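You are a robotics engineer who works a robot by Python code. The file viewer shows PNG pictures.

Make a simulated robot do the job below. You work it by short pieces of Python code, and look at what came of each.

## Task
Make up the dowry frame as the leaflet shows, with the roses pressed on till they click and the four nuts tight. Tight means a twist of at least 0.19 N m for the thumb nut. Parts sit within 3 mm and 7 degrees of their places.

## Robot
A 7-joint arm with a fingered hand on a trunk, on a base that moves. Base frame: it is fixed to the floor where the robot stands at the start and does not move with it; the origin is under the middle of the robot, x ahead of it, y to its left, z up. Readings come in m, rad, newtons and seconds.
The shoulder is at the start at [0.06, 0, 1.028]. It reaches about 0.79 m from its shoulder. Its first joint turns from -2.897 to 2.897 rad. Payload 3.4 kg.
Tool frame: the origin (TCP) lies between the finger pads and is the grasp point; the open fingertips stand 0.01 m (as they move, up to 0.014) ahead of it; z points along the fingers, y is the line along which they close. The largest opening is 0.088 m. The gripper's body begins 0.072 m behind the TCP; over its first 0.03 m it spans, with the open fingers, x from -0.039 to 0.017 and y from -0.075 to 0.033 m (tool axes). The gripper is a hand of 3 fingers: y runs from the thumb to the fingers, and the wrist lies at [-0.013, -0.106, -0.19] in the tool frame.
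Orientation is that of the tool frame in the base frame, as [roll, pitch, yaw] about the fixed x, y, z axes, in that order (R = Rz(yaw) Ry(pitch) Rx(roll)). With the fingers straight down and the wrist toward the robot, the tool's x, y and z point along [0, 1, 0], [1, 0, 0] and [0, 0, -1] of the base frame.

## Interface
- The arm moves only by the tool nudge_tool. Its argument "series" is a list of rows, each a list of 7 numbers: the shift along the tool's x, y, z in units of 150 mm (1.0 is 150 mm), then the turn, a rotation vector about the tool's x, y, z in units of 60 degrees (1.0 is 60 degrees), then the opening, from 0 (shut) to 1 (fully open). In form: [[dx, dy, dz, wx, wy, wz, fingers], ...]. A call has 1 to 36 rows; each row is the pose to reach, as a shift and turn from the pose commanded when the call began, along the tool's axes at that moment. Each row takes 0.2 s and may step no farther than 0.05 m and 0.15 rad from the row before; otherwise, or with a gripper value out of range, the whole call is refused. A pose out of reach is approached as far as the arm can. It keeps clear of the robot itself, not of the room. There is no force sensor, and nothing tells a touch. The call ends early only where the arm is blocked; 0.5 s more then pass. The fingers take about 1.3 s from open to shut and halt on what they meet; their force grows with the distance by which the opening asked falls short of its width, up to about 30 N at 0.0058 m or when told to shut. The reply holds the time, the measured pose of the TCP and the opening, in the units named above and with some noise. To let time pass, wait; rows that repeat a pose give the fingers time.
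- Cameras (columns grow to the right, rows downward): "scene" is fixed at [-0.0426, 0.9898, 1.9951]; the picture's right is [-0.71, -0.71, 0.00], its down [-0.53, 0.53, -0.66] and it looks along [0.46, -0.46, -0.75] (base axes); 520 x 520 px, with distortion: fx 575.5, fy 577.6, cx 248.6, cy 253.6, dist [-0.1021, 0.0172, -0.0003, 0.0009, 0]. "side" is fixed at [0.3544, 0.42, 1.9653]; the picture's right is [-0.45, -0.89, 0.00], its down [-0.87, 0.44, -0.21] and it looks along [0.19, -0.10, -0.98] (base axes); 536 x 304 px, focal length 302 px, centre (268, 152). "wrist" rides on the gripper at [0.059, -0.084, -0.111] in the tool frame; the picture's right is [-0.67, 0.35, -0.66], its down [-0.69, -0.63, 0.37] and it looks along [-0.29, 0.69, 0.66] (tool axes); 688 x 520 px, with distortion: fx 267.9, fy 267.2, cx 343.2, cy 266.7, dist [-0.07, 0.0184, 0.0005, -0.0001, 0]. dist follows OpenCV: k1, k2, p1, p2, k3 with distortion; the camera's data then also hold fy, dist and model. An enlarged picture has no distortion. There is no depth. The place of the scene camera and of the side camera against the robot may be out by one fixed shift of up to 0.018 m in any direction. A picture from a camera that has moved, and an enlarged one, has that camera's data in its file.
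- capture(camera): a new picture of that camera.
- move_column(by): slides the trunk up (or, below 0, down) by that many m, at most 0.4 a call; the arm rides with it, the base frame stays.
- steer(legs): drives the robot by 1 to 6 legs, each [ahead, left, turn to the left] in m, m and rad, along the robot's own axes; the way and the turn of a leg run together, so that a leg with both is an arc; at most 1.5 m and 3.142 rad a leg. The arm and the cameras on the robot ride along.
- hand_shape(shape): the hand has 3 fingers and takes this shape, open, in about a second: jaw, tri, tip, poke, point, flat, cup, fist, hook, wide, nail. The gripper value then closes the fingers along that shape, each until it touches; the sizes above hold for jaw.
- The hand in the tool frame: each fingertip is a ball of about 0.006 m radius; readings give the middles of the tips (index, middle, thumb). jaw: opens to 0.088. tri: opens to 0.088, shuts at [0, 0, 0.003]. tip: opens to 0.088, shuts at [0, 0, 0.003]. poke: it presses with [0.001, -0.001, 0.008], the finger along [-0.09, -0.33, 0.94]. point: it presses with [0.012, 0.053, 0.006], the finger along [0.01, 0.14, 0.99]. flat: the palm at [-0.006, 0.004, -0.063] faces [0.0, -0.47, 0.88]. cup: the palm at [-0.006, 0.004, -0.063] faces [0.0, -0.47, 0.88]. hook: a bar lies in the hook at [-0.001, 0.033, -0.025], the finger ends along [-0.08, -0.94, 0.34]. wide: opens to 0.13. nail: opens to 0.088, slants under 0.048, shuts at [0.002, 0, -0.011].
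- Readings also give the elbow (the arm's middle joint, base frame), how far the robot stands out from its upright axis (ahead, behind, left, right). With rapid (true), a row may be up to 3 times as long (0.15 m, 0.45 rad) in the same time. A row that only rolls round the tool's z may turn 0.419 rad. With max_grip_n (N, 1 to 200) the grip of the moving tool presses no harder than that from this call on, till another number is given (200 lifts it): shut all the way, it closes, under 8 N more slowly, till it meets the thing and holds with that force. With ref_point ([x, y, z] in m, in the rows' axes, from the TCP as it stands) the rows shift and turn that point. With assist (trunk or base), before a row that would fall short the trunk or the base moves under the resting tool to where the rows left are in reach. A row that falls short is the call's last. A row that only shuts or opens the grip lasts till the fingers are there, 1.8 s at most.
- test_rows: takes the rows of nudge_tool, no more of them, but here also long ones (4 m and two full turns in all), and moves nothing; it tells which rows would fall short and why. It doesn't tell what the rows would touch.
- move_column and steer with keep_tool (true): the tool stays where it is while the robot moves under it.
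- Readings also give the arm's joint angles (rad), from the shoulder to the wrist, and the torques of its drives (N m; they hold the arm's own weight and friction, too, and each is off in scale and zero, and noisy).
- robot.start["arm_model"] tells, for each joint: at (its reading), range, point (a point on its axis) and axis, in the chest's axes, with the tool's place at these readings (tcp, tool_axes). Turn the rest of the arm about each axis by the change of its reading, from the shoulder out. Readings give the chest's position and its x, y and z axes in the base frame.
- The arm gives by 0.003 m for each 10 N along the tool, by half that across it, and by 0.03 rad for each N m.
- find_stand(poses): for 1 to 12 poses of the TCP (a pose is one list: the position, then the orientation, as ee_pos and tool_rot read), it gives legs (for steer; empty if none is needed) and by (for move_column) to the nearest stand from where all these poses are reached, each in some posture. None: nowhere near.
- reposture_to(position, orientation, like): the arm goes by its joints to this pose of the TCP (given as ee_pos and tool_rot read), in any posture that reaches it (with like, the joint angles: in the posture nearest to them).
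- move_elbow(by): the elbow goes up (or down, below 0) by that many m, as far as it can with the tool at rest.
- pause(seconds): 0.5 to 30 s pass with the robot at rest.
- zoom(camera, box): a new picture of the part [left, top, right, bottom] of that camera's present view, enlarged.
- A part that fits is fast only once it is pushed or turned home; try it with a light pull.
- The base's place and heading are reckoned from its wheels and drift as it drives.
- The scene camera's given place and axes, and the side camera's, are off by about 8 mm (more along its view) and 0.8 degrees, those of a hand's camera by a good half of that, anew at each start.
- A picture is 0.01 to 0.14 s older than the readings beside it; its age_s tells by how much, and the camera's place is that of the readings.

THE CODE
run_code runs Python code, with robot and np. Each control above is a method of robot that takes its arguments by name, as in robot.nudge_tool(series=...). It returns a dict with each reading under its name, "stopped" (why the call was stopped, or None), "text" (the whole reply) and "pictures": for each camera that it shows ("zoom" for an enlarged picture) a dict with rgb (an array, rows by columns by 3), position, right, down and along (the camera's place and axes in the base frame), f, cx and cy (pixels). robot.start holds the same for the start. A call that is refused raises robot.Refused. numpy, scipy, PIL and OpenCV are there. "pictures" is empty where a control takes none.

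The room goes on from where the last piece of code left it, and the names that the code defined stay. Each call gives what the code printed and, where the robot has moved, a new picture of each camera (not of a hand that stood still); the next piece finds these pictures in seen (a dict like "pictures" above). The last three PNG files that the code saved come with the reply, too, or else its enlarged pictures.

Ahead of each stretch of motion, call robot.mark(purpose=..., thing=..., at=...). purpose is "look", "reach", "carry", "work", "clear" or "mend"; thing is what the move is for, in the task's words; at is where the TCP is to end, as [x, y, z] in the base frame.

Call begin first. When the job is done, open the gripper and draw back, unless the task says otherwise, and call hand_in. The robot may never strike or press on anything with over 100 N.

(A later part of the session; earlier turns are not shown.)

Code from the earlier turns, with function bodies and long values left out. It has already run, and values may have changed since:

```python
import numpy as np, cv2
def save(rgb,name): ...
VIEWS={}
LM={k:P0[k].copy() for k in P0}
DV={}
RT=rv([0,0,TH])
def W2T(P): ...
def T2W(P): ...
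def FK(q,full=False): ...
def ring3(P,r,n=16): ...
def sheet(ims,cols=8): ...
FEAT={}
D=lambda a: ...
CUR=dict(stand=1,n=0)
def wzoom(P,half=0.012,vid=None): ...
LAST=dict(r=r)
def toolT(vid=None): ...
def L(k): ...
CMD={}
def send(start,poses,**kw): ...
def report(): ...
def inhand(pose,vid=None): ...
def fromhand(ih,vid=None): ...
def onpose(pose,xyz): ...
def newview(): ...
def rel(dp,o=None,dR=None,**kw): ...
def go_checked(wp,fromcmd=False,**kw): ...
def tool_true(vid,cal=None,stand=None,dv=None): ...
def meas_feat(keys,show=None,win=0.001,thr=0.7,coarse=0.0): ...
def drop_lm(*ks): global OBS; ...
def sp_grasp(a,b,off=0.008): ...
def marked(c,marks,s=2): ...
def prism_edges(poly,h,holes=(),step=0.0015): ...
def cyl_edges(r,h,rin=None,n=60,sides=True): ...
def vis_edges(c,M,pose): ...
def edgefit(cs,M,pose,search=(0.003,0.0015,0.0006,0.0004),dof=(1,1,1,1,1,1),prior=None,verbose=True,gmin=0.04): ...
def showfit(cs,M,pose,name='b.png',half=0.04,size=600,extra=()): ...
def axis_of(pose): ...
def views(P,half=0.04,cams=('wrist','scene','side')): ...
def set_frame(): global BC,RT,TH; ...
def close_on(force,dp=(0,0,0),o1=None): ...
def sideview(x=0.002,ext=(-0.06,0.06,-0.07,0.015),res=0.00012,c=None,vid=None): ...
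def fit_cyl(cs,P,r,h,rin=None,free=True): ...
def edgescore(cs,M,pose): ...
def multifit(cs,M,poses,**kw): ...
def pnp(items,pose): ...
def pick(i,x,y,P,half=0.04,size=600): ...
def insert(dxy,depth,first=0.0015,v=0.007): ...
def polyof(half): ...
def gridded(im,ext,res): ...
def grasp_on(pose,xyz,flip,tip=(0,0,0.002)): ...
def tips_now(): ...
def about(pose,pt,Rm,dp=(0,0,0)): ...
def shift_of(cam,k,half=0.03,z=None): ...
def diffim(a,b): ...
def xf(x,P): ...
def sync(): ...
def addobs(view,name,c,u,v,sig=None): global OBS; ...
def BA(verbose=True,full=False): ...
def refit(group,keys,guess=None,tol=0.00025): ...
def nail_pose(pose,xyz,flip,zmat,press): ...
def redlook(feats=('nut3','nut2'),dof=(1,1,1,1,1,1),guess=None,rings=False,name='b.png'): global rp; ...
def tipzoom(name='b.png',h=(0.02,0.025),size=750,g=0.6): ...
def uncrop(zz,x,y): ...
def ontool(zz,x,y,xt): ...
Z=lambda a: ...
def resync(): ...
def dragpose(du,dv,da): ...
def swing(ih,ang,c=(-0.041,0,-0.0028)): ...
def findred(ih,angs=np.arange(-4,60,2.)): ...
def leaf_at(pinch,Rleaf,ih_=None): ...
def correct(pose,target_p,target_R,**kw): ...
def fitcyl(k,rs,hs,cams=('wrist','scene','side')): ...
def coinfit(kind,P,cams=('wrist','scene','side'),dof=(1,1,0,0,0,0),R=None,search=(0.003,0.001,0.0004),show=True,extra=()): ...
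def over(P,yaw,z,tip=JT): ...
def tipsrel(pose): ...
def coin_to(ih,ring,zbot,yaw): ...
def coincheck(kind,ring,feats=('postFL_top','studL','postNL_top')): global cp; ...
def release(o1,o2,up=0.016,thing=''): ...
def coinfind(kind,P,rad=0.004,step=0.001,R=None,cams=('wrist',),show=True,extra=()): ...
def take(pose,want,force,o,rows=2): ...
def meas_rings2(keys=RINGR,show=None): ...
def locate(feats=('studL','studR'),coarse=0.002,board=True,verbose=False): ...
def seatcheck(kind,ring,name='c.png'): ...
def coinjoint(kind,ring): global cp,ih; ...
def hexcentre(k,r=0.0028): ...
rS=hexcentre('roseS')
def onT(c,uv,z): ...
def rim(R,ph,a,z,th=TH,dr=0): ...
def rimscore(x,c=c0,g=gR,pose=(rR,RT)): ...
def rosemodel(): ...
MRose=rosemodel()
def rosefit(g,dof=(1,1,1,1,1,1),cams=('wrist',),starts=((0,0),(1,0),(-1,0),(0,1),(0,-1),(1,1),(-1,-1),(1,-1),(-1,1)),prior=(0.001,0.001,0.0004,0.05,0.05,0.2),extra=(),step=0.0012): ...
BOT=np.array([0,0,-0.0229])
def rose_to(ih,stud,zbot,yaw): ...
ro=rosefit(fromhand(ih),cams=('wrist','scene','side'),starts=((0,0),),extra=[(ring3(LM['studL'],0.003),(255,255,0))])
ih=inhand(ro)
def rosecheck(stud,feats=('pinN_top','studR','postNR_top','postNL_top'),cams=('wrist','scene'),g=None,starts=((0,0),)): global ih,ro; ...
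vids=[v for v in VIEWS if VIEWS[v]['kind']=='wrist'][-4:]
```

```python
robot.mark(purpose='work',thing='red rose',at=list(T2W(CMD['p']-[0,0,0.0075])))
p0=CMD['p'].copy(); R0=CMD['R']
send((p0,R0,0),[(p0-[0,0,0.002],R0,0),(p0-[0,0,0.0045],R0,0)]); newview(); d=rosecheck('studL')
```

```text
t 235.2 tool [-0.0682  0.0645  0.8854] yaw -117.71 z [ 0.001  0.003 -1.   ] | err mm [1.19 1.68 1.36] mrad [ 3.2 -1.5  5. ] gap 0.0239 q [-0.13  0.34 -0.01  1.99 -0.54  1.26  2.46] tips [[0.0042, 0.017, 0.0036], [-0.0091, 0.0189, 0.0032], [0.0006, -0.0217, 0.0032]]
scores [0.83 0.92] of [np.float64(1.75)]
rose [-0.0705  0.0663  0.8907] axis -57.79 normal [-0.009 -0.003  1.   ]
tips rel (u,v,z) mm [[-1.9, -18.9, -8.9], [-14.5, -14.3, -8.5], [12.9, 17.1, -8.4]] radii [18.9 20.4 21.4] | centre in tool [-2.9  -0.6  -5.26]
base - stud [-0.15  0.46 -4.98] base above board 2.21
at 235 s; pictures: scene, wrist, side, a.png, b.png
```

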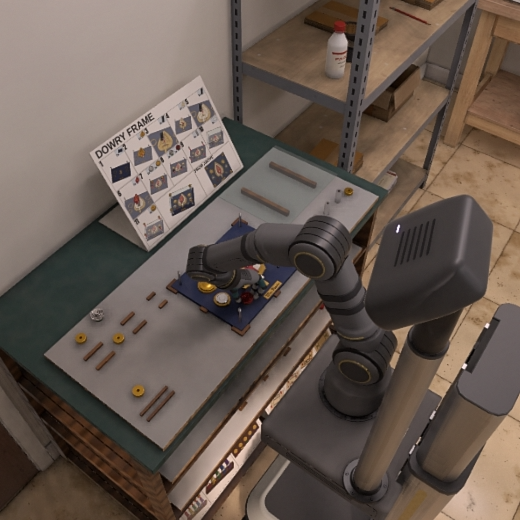

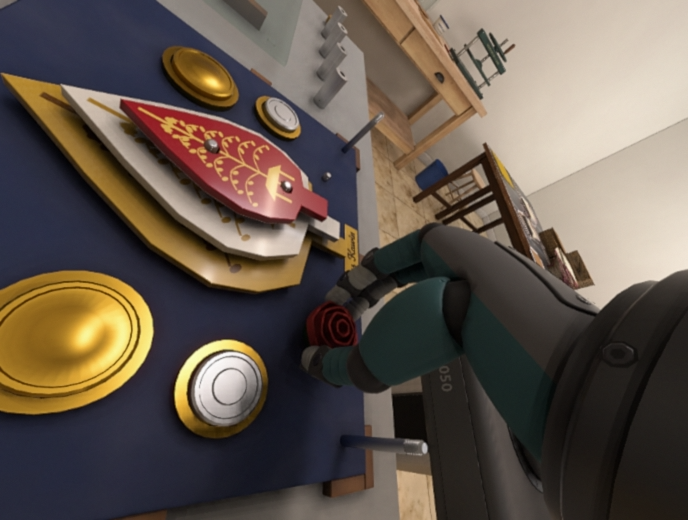

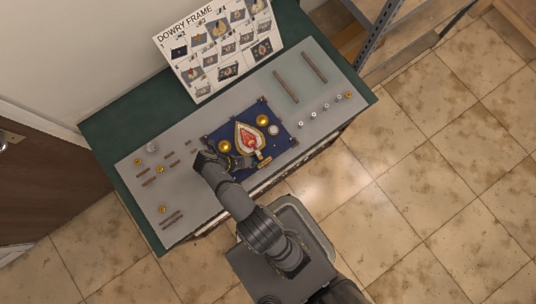

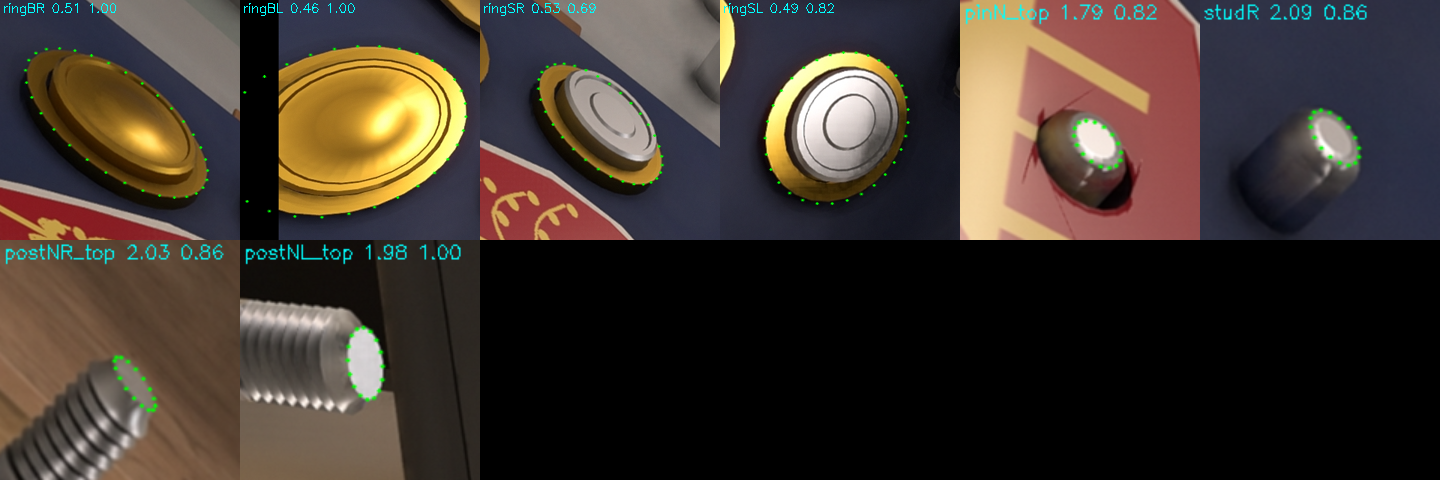

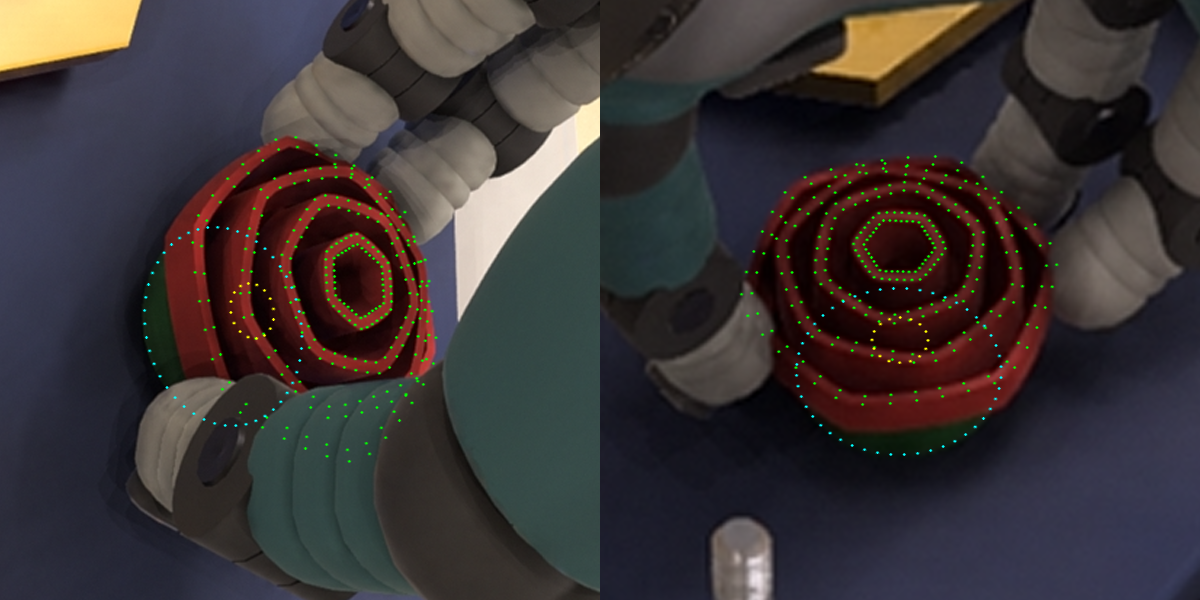

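```python
p0=CMD['p'].copy(); R0=CMD['R']; tq0=np.array(LAST['r']['joint torques'])
send((p0,R0,0),[(p0,R0,0),(p0-[0,0,0.002],R0,0),(p0-[0,0,0.0045],R0,0),(p0-[0,0,0.007],R0,0)],max_grip_n=20); newview()
g=(np.r_[ro[0][:2],ro[0][2]-0.0015],ro[1]); d=rosecheck('studL',g=g,starts=((0,0),(0.7,0),(-0.7,0),(0,0.7),(0,-0.7)))
def force(tq0=None):
    "rough contact force on the tool (T axes) from the change of the joint torques"
    q=np.array(LAST['r']['joint angles']); pp,RR,J=FK(q,True); Jm=np.array([np.r_[np.cross(a,pp-o),a] for o,a in J]).T; dt=np.array(LAST['r']['joint torques'])-tq0
    W_=np.diag([1,1,1,1,3,3,3.]); f=np.linalg.lstsq(np.vstack([W_@Jm.T,np.diag([0.01]*3+[0.5]*3)]),np.r_[-W_@dt,np.zeros(6)],rcond=None)[0]; print('force on tool',f[:3].round(1),'moment',f[3:].round(2),'dtq',dt.round(2)); return f
force(tq0)
```

```text
t 236.2 tool [-0.0677  0.0638  0.8826] yaw -117.66 z [ 0.005  0.003 -1.   ] | err mm [1.7  1.02 5.52] mrad [ 2.5 -4.6  5.9] gap 0.0225 q [-0.13  0.34 -0.01  1.99 -0.55  1.25  2.47] tips [[0.0041, 0.0162, 0.0039], [-0.0092, 0.0182, 0.0032], [0.0008, -0.0201, 0.0023]]
scores [0.82 0.9 ] of [np.float64(1.72), np.float64(1.72), np.float64(1.26), np.float64(1.25), np.float64(1.72)]
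rose [-0.0701  0.0659  0.8894] axis -60.21 normal [-0.    -0.008  1.   ]
tips rel (u,v,z) mm [[-1.4, -18.3, -10.7], [-14.1, -13.9, -10.1], [12.5, 15.4, -9.0]] radii [18.4 19.8 19.8] | centre in tool [-3.1  -0.71 -6.76]
base - stud [ 0.02  0.11 -6.33] base above board 0.85
force on tool [ 3.2 -0.1 10. ] moment [-0.03  0.16 -0.08] dtq [ 0.01  3.46  0.23  3.09  0.92 -0.33 -0.14]
at 236 s; pictures: scene, wrist, side, a.png, b.png
```

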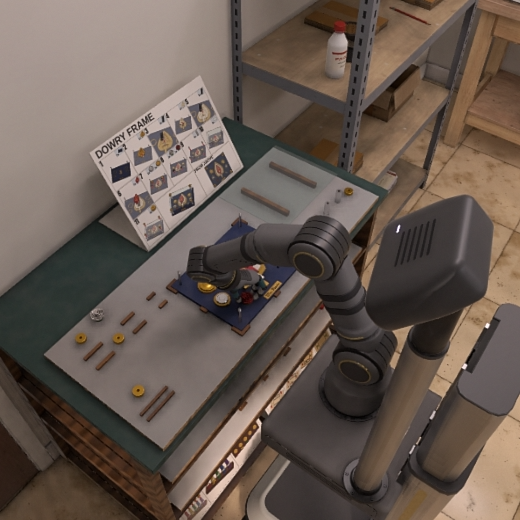

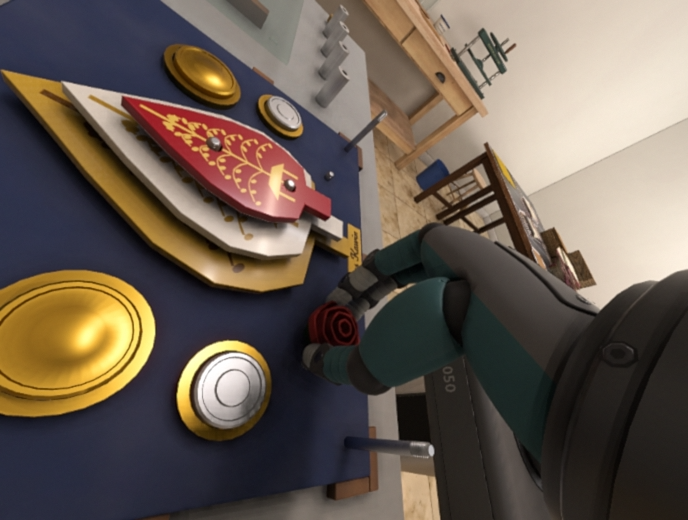

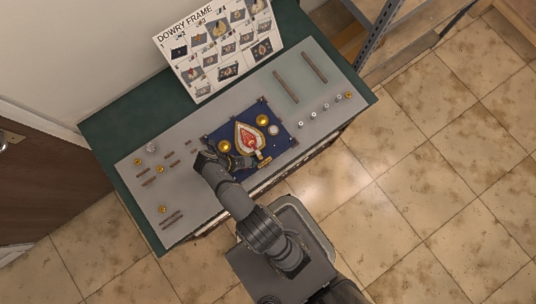

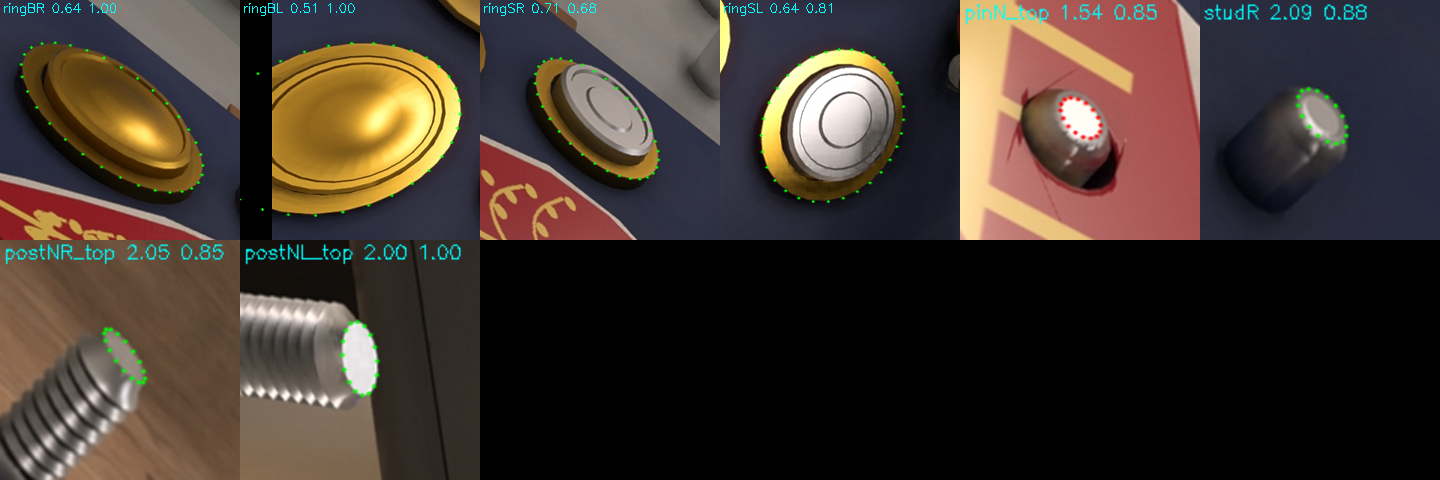

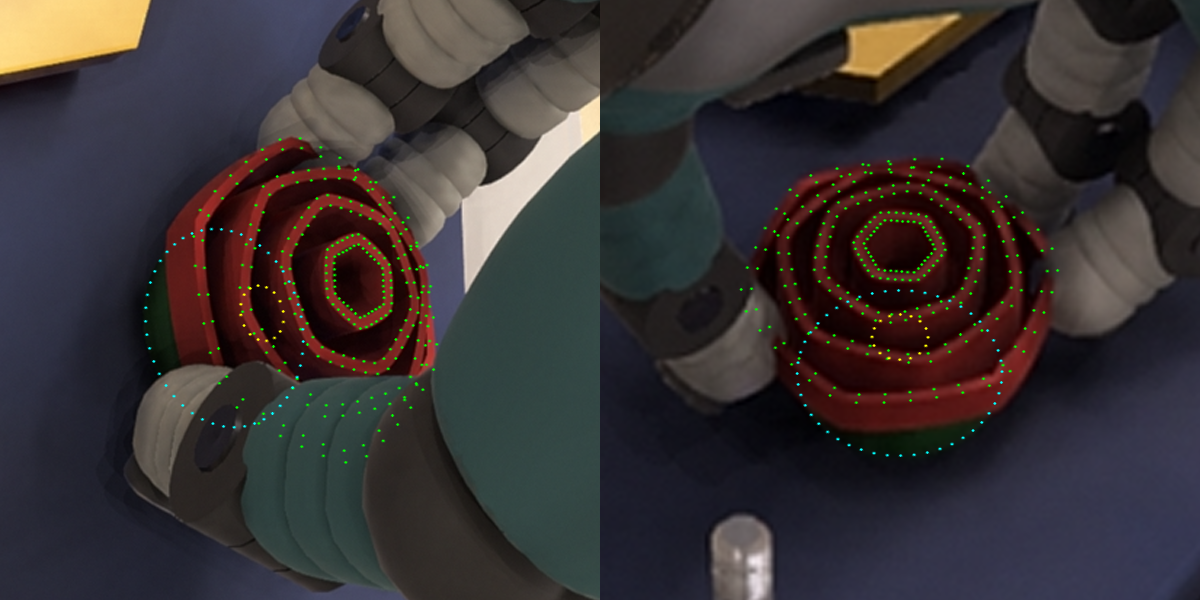

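```python
p0=CMD['p'].copy(); R0=CMD['R']; z0=ro[0][2]
send((p0,R0,0),[(p0+[0,0,0.002],R0,0),(p0+[0,0,0.004],R0,0),(p0+[0,0,0.0065],R0,0),(p0+[0,0,0.0095],R0,0)],max_grip_n=1.5); newview()
locate(('studR','postNR_top','postNL_top'))
cs=views(ro[0]-[0,0,0.008],0.025,('wrist','scene')); print([(dz,edgescore(cs,MRose,(ro[0]+[0,0,dz*0.001],ro[1])).tolist()) for dz in(-1,-0.5,0,0.5,1,2,3,4,5)])
d=rosecheck('studL',g=ro,starts=((0,0),(0.7,0),(-0.7,0),(0,0.7),(0,-0.7))); force(tq0)
```

```text
t 237.6 tool [-0.0681  0.0641  0.8863] yaw -117.72 z [ 0.002  0.004 -1.   ] | err mm [ 1.3   1.32 -0.29] mrad [ 3.7 -1.9  4.9] gap 0.0244 q [-0.14  0.34 -0.01  1.99 -0.54  1.27  2.46] tips [[0.0053, 0.0166, 0.0038], [-0.0092, 0.0193, 0.0039], [-0.0002, -0.0225, 0.0035]]
[(-1, [0.53, 0.76]), (-0.5, [0.68, 0.87]), (0, [0.83, 0.9]), (0.5, [0.64, 0.82]), (1, [0.57, 0.78]), (2, [0.46, 0.67]), (3, [0.34, 0.54]), (4, [0.3, 0.47]), (5, [0.27, 0.44])]
t 237.6 tool [-0.068   0.0641  0.8863] yaw -117.75 z [ 0.002  0.004 -1.   ] | err mm [ 1.36  1.29 -0.23] mrad [ 4.1 -1.8  4.4] gap 0.0244 q [-0.14  0.34 -0.01  1.99 -0.54  1.27  2.46] tips [[0.0053, 0.0166, 0.0038], [-0.0092, 0.0193, 0.0039], [-0.0002, -0.0225, 0.0035]]
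scores [0.83 0.91] of [np.float64(1.72), np.float64(1.74), np.float64(1.72), np.float64(1.73), np.float64(1.72)]
rose [-0.0701  0.0659  0.8893] axis -60.03 normal [-0.002 -0.004  1.   ]
tips rel (u,v,z) mm [[-0.9, -19.0, -6.9], [-15.0, -14.6, -7.0], [12.4, 18.2, -6.4]] radii [19.  20.9 22. ] | centre in tool [-2.72 -0.63 -2.98]
base - stud [ 0.04  0.02 -6.35] base above board 0.83
force on tool [ 2.1 -1.1 -5.3] moment [-0.12  0.27 -0.17] dtq [-0.42 -1.76  0.33 -0.54 -0.06  0.37 -0.06]
at 238 s; pictures: scene, wrist, side, a.png, b.png
```

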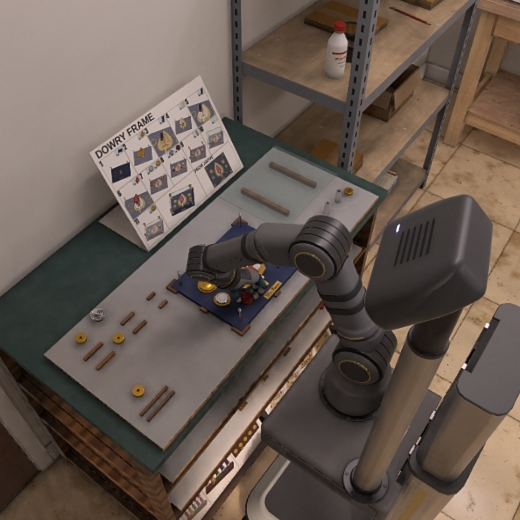

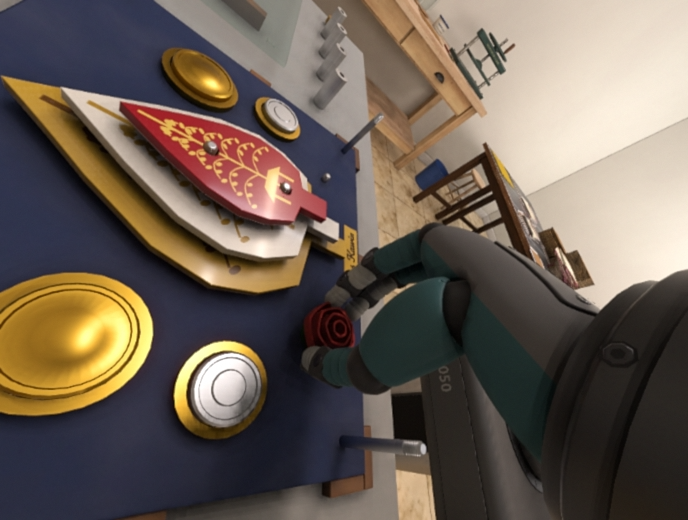

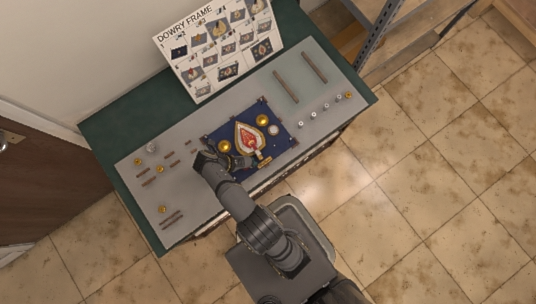

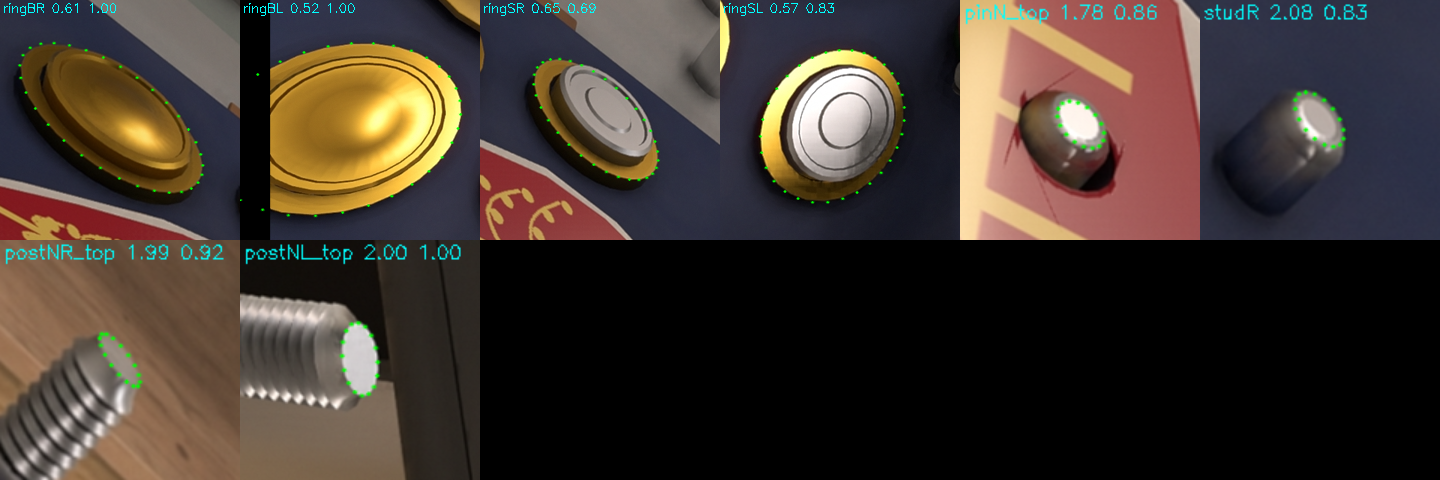

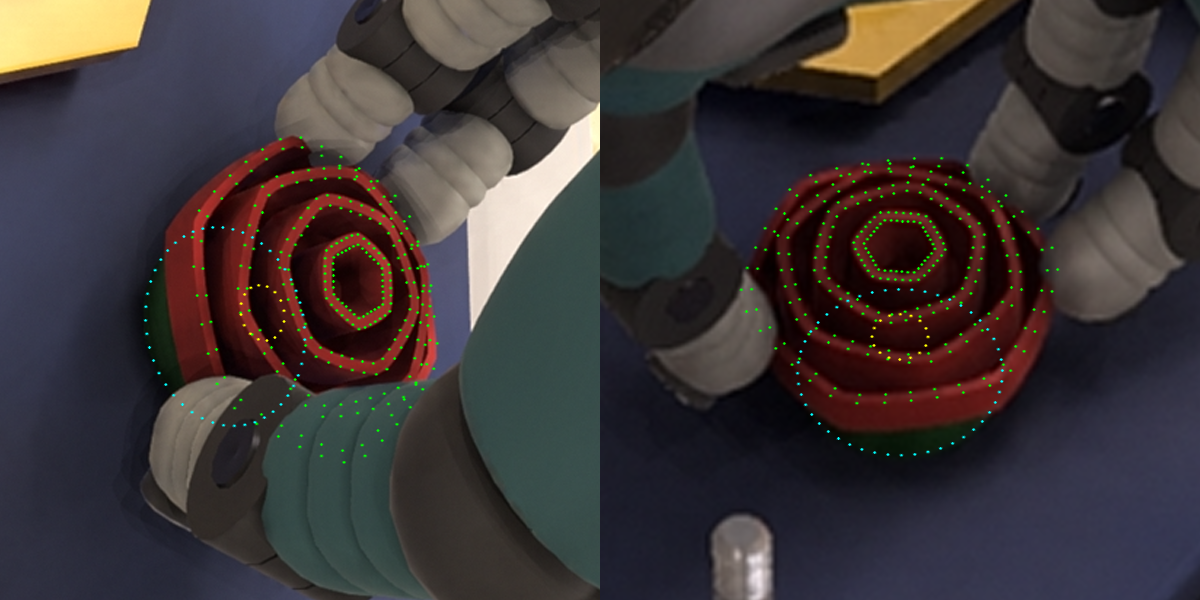

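```python
p0=CMD['p'].copy(); R0=CMD['R']
send((p0,R0,0),[(p0,R0,0),(p0-[0,0,0.004],R0,0),(p0-[0,0,0.008],R0,0),(p0-[0,0,0.012],R0,0)],max_grip_n=30); newview(); force(tq0)
d=rosecheck('studL',g=ro,starts=((0,0),(0.7,0),(-0.7,0),(0,0.7),(0,-0.7)))
```

```text
force on tool [ 3.1  0.1 22.3] moment [-0.05  0.06  0.01] dtq [ 0.11  7.51  0.46  5.59  1.82 -1.15 -0.21]
t 238.8 tool [-0.0671  0.0639  0.8844] yaw -117.59 z [ 0.007  0.001 -1.   ] | err mm [2.23 1.09 9.82] mrad [ 1.5 -7.2  7.1] gap 0.0207 q [-0.14  0.34 -0.01  1.99 -0.54  1.26  2.46] tips [[0.0037, 0.0164, 0.0034], [-0.0092, 0.0179, 0.0037], [-0.0002, -0.0203, 0.0018]]
scores [0.81 0.87] of [np.float64(1.67), np.float64(1.68), np.float64(1.66), np.float64(1.67), np.float64(1.66)]
rose [-0.0701  0.0659  0.8893] axis -61.29 normal [ 0.    -0.007  1.   ]
tips rel (u,v,z) mm [[-1.3, -18.2, -8.3], [-13.5, -13.6, -8.7], [12.2, 16.1, -6.6]] radii [18.3 19.1 20.2] | centre in tool [-3.49 -0.4  -4.91]
base - stud [ 0.04  0.04 -6.39] base above board 0.79
at 239 s; pictures: scene, wrist, side, a.png, b.png
```

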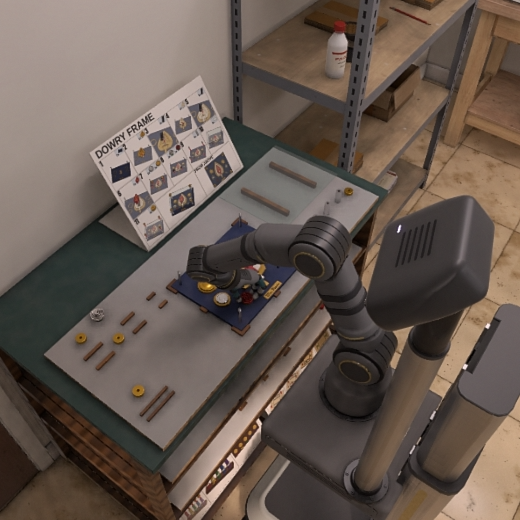

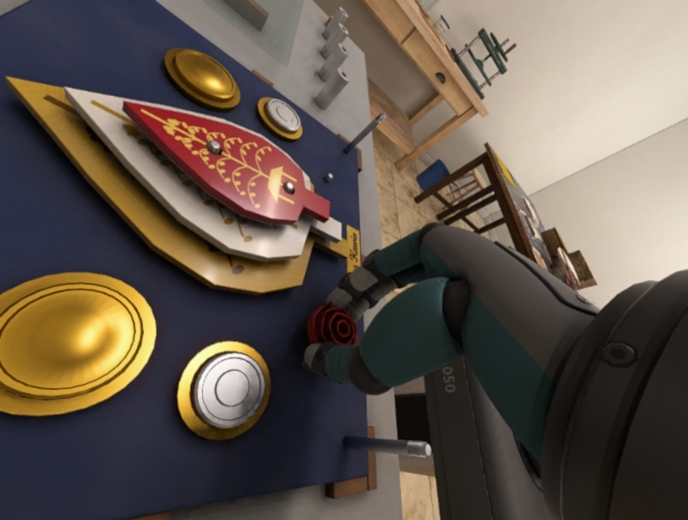

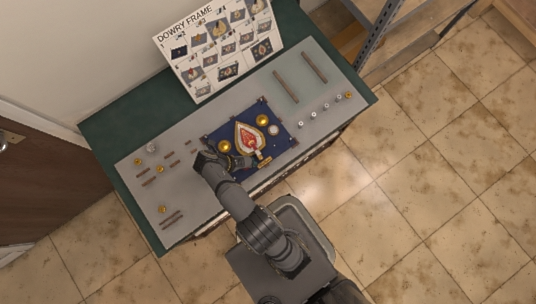

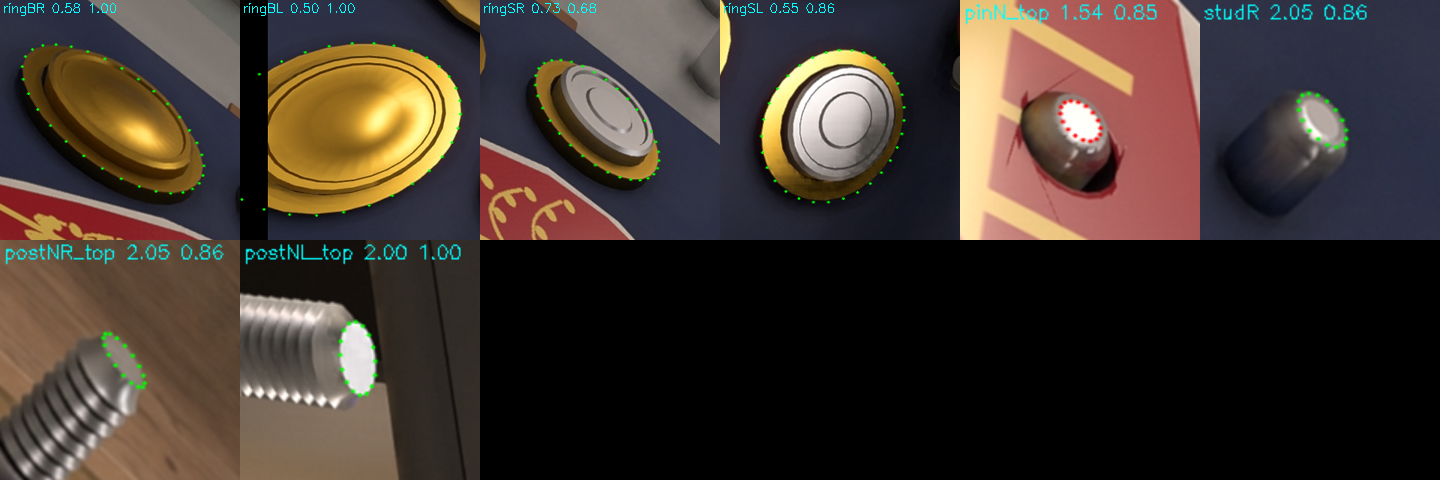

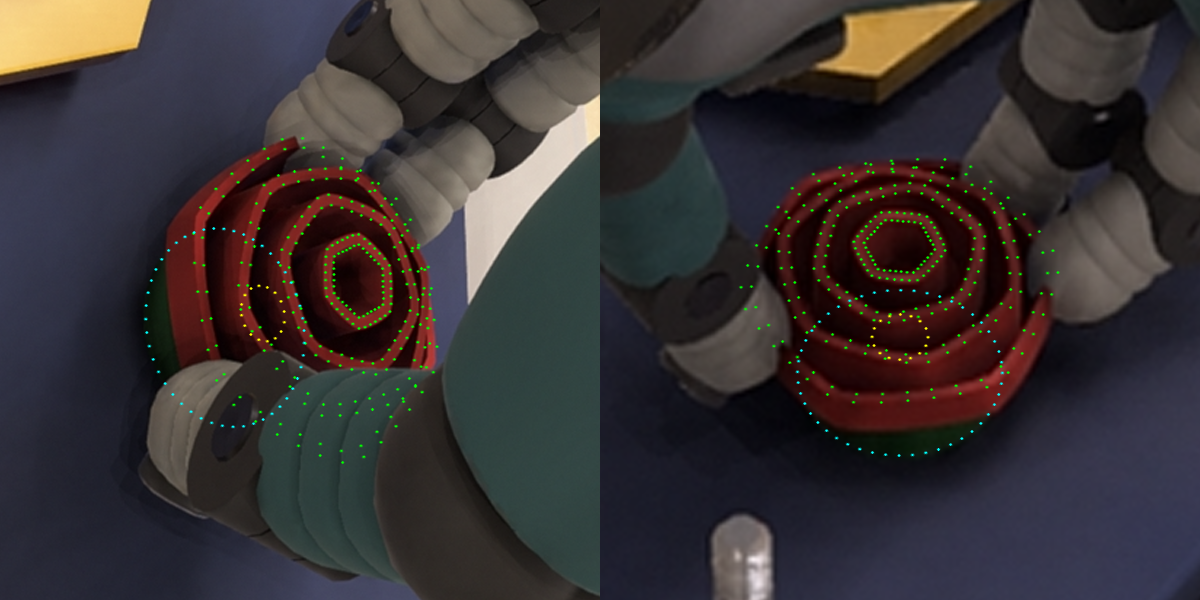

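```python
p0=CMD['p'].copy(); R0=CMD['R']; send((p0,R0,0),[(p0+[0,0,0.0045],R0,0),(p0+[0,0,0.0085],R0,0)])
FEAT.pop('studL',None)
pg,Rg=over(W2T(rS),-30,0.870)
release(0.42,0.48,up=0.022,thing='red rose')
robot.mark(purpose='reach',thing='silver rose',at=list(T2W(pg)))
go_checked([(np.r_[-0.04,0.09,0.94],D(-105),0.52),(np.r_[0.15,0.28,0.935],D(-40),0.56),(pg+[-0.002,-0.002,0.04],Rg,0.56),(pg+[0,0,0.014],Rg,0.56)],fromcmd=True,v=0.042,quiet=True)
sh=[]; meas_feat(('nut1','nut2','postFL_top'),sh,win=0.0008,coarse=0.004); BA(False); report(); save(sheet(sh,4),'a.png')
c0=wzoom(rS-[0,0,0.008],0.025); s=np.arange(-0.003,0.0031,0.0006)
sc=sorted([(edgescore([c0],MRose,(rS+RT@[a,b,0],RT@Z(t)))[0],a,b,t) for a in s for b in s for t in range(0,60,10)],reverse=True)[:3]; print(sc)
_,a,b,t=sc[0]; ro=rosefit((rS+RT@[a,b,0],RT@Z(t)),dof=(1,1,0,0,0,1),step=0.0005); tipsrel(ro)
```

```text
t 245.2 tool [0.1905 0.3142 0.8897] yaw -29.96 z [-0.002 -0.001 -1.   ] | err mm [0.06 2.2  2.53] mrad [-1.1  1.8  0.8] gap 0.0488 q [-0.33  1.01  0.27  0.89 -0.9   1.03  1.35] tips [[0.0048, 0.0304, 0.0038], [-0.01, 0.0301, 0.0034], [-0.0004, -0.0308, 0.0031]]
[(np.float64(0.93), np.float64(-8.673617379884035e-19), np.float64(-0.0012000000000000005), 40), (np.float64(0.74), np.float64(-8.673617379884035e-19), np.float64(-0.0012000000000000005), 50), (np.float64(0.71), np.float64(-8.673617379884035e-19), np.float64(-0.0012000000000000005), 30)]
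scores [0.94] of [np.float64(0.94), np.float64(0.94), np.float64(0.94), np.float64(0.94), np.float64(0.94), np.float64(0.94), np.float64(0.94), np.float64(0.94), np.float64(0.94)]
rose [0.19   0.31   0.8791] axis 40.37 normal [0. 0. 1.]
tips rel (u,v,z) mm [[29.3, -6.9, 6.8], [21.6, -19.5, 7.3], [-26.3, 19.2, 7.6]] radii [30.1 29.1 32.6] | centre in tool [-3.87  1.63 10.67]
at 245 s; pictures: scene, wrist, side, a.png, b.png
```

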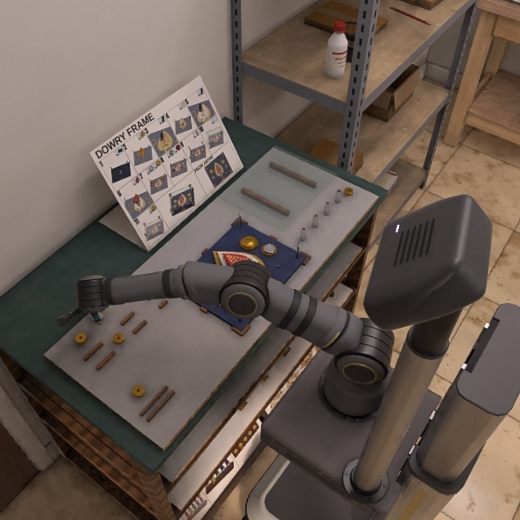

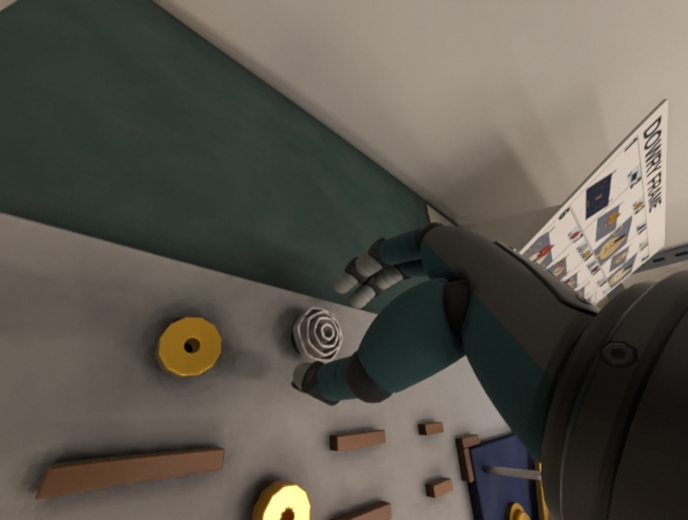

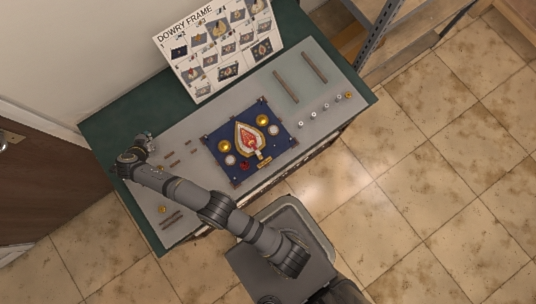

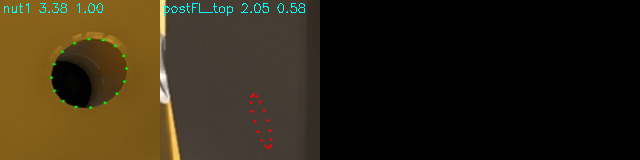

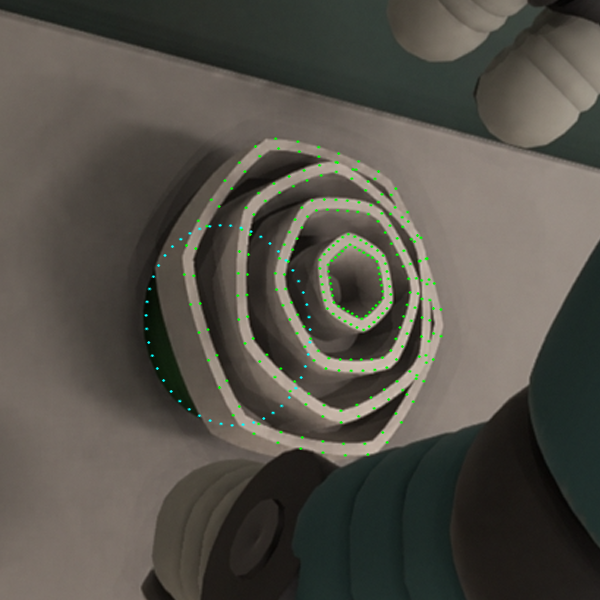

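```python
drop_lm('roseS'); take(ro,(-0.002,-0.0005,-0.005),4,0.52,rows=3); meas_feat(('nut1',),None,win=0.0008,coarse=0.002); BA(False); report()
ro=rosefit(ro); tipsrel(ro); ih=inhand(ro)
ph,Rh=rose_to(ih,'studR',0.8765,-42); print(ph)
robot.mark(purpose='carry',thing='silver rose',at=list(T2W(ph-[0,0,0.01])))
p0=CMD['p'].copy()
go_checked([(p0+[-0.002,-0.002,0.03],CMD['R'],None),(np.r_[0.14,0.25,0.95],D(-32),None),(np.r_[-0.04,-0.02,0.95],Rh,None),(ph+[0,0,0.03],Rh,None),(ph,Rh,None)],fromcmd=True,v=0.042,quiet=True)
FR_=('pinN_top','pinF_top','postNR_top','postFR_top','t1')
d=rosecheck('studR',FR_,starts=((0,0),(1,0),(-1,0),(0,1),(0,-1)))
```

```text
move [  0.9  -2.7 -15.7]
t 247.6 tool [0.1917 0.3097 0.8728] yaw -29.91 z [-0.002  0.001 -1.   ] | err mm [0.35 0.47 1.26] mrad [1.4 2.3 1.5] gap 0.0275 q [-0.33  1.02  0.26  0.91 -0.91  1.    1.37] tips [[0.0051, 0.0189, 0.0027], [-0.0098, 0.0182, 0.0027], [0.0, -0.0212, 0.003]]
scores [0.88] of [np.float64(0.52), np.float64(0.88), np.float64(0.38), np.float64(0.43), np.float64(0.57), np.float64(0.57), np.float64(0.38), np.float64(0.88), np.float64(0.39)]
rose [0.1918 0.3095 0.8792] axis 38.46 normal [ 0.007 -0.01   1.   ]
tips rel (u,v,z) mm [[18.8, -4.7, -9.2], [10.8, -17.3, -9.2], [-18.5, 10.8, -9.4]] radii [19.4 20.4 21.4] | centre in tool [-0.18  0.2  -6.43]
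[-0.07016956 -0.06606087  0.89296694]
t 251.6 tool [-0.0703 -0.0646  0.8949] yaw -41.95 z [-0.003  0.003 -1.   ] | err mm [-0.1   1.45  1.97] mrad [3.2 3.2 0.9] gap 0.0275 q [ 0.39 -0.   -0.08  2.4  -0.93  0.19  1.13] tips [[0.0051, 0.0189, 0.0027], [-0.0098, 0.0182, 0.0027], [0.0001, -0.0213, 0.0019]]
scores [0.87 0.32] of [np.float64(1.18), np.float64(1.19), np.float64(0.9), np.float64(0.87), np.float64(0.8)]
rose [-0.0698 -0.0652  0.9012] axis 25.54 normal [ 0.012 -0.006  1.   ]
tips rel (u,v,z) mm [[17.0, -8.3, -9.0], [6.5, -18.9, -9.0], [-16.3, 14.9, -8.0]] radii [18.9 20.  22. ] | centre in tool [-0.09  0.71 -6.22]
base - stud [0.16 1.08 5.49] base above board 12.66
at 252 s; pictures: scene, wrist, side, a.png, b.png
```

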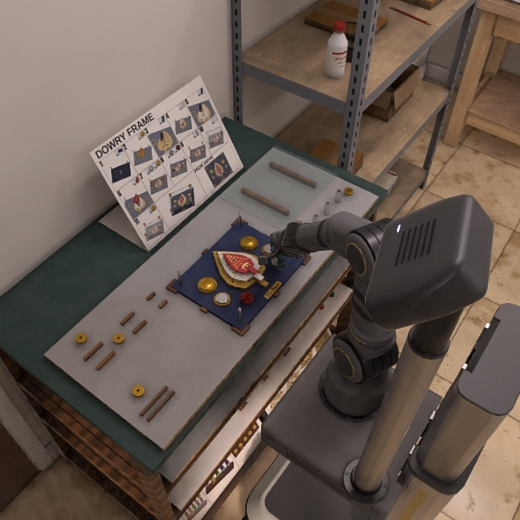

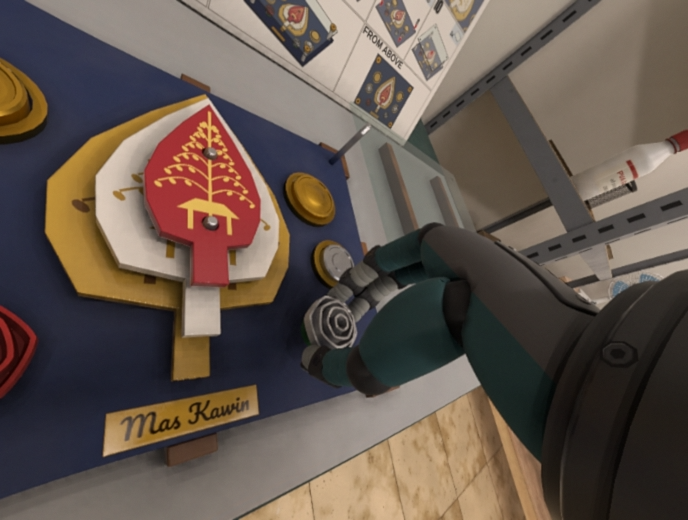

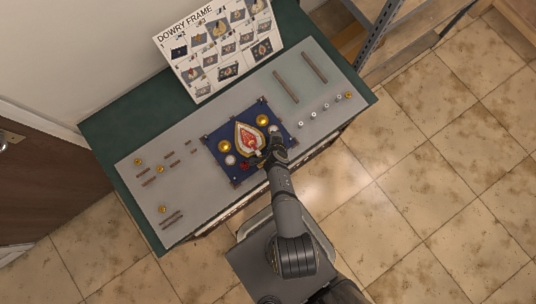

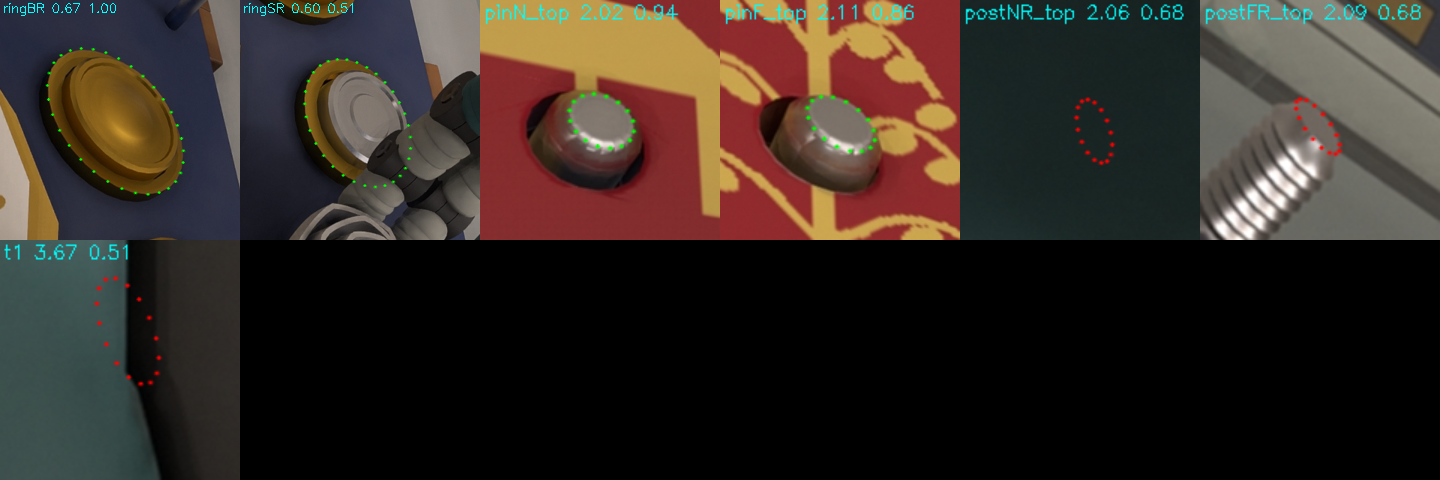

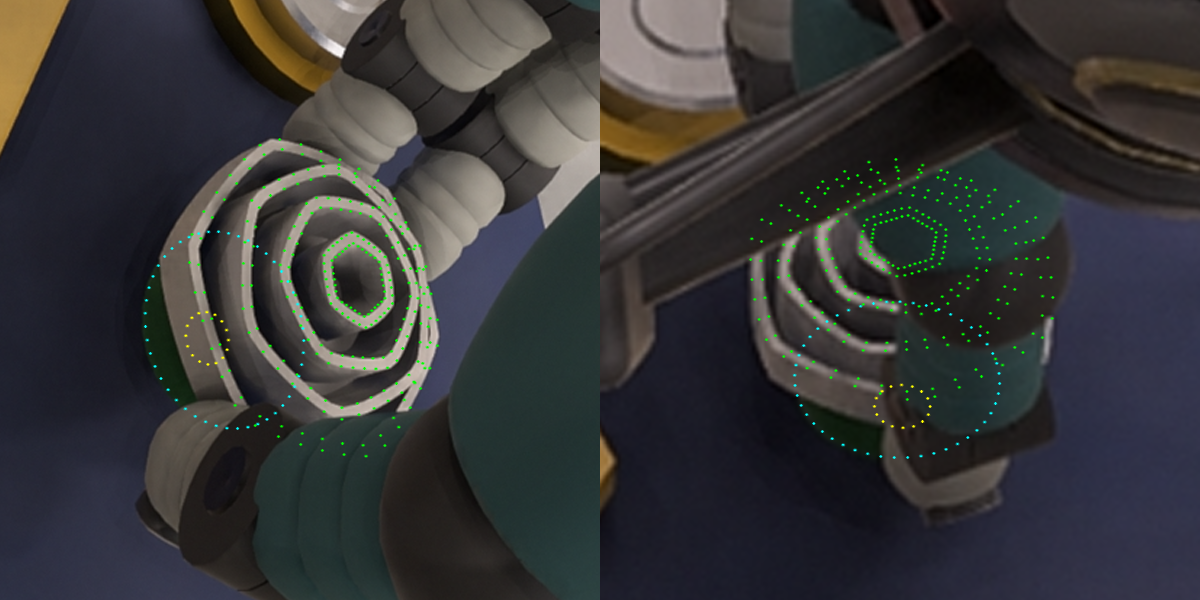

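```python
rel((-0.0002,-0.0009,-0.0046),quiet=True,v=0.004); FR_=('pinN_top','pinF_top','postFR_top'); d=rosecheck('studR',FR_)
```

```text
t 252.5 tool [-0.0695 -0.0644  0.8896] yaw -41.89 z [-0.002  0.004 -1.   ] | err mm [0.86 2.54 1.2 ] mrad [3.8 2.5 2. ] gap 0.0275 q [ 0.38  0.02 -0.08  2.4  -1.02  0.18  1.23] tips [[0.0051, 0.0189, 0.0027], [-0.0098, 0.0182, 0.0027], [0.0001, -0.0213, 0.0019]]
scores [0.88 0.31] of [np.float64(1.19)]
rose [-0.069  -0.0645  0.8963] axis 25.44 normal [ 0.021 -0.003  1.   ]
tips rel (u,v,z) mm [[17.0, -8.7, -9.5], [6.5, -19.3, -9.5], [-16.3, 14.4, -8.5]] radii [19.1 20.4 21.7] | centre in tool [ 0.26  0.4  -6.69]
base - stud [0.71 1.67 0.6 ] base above board 7.76
at 253 s; pictures: scene, wrist, side, a.png, b.png
```

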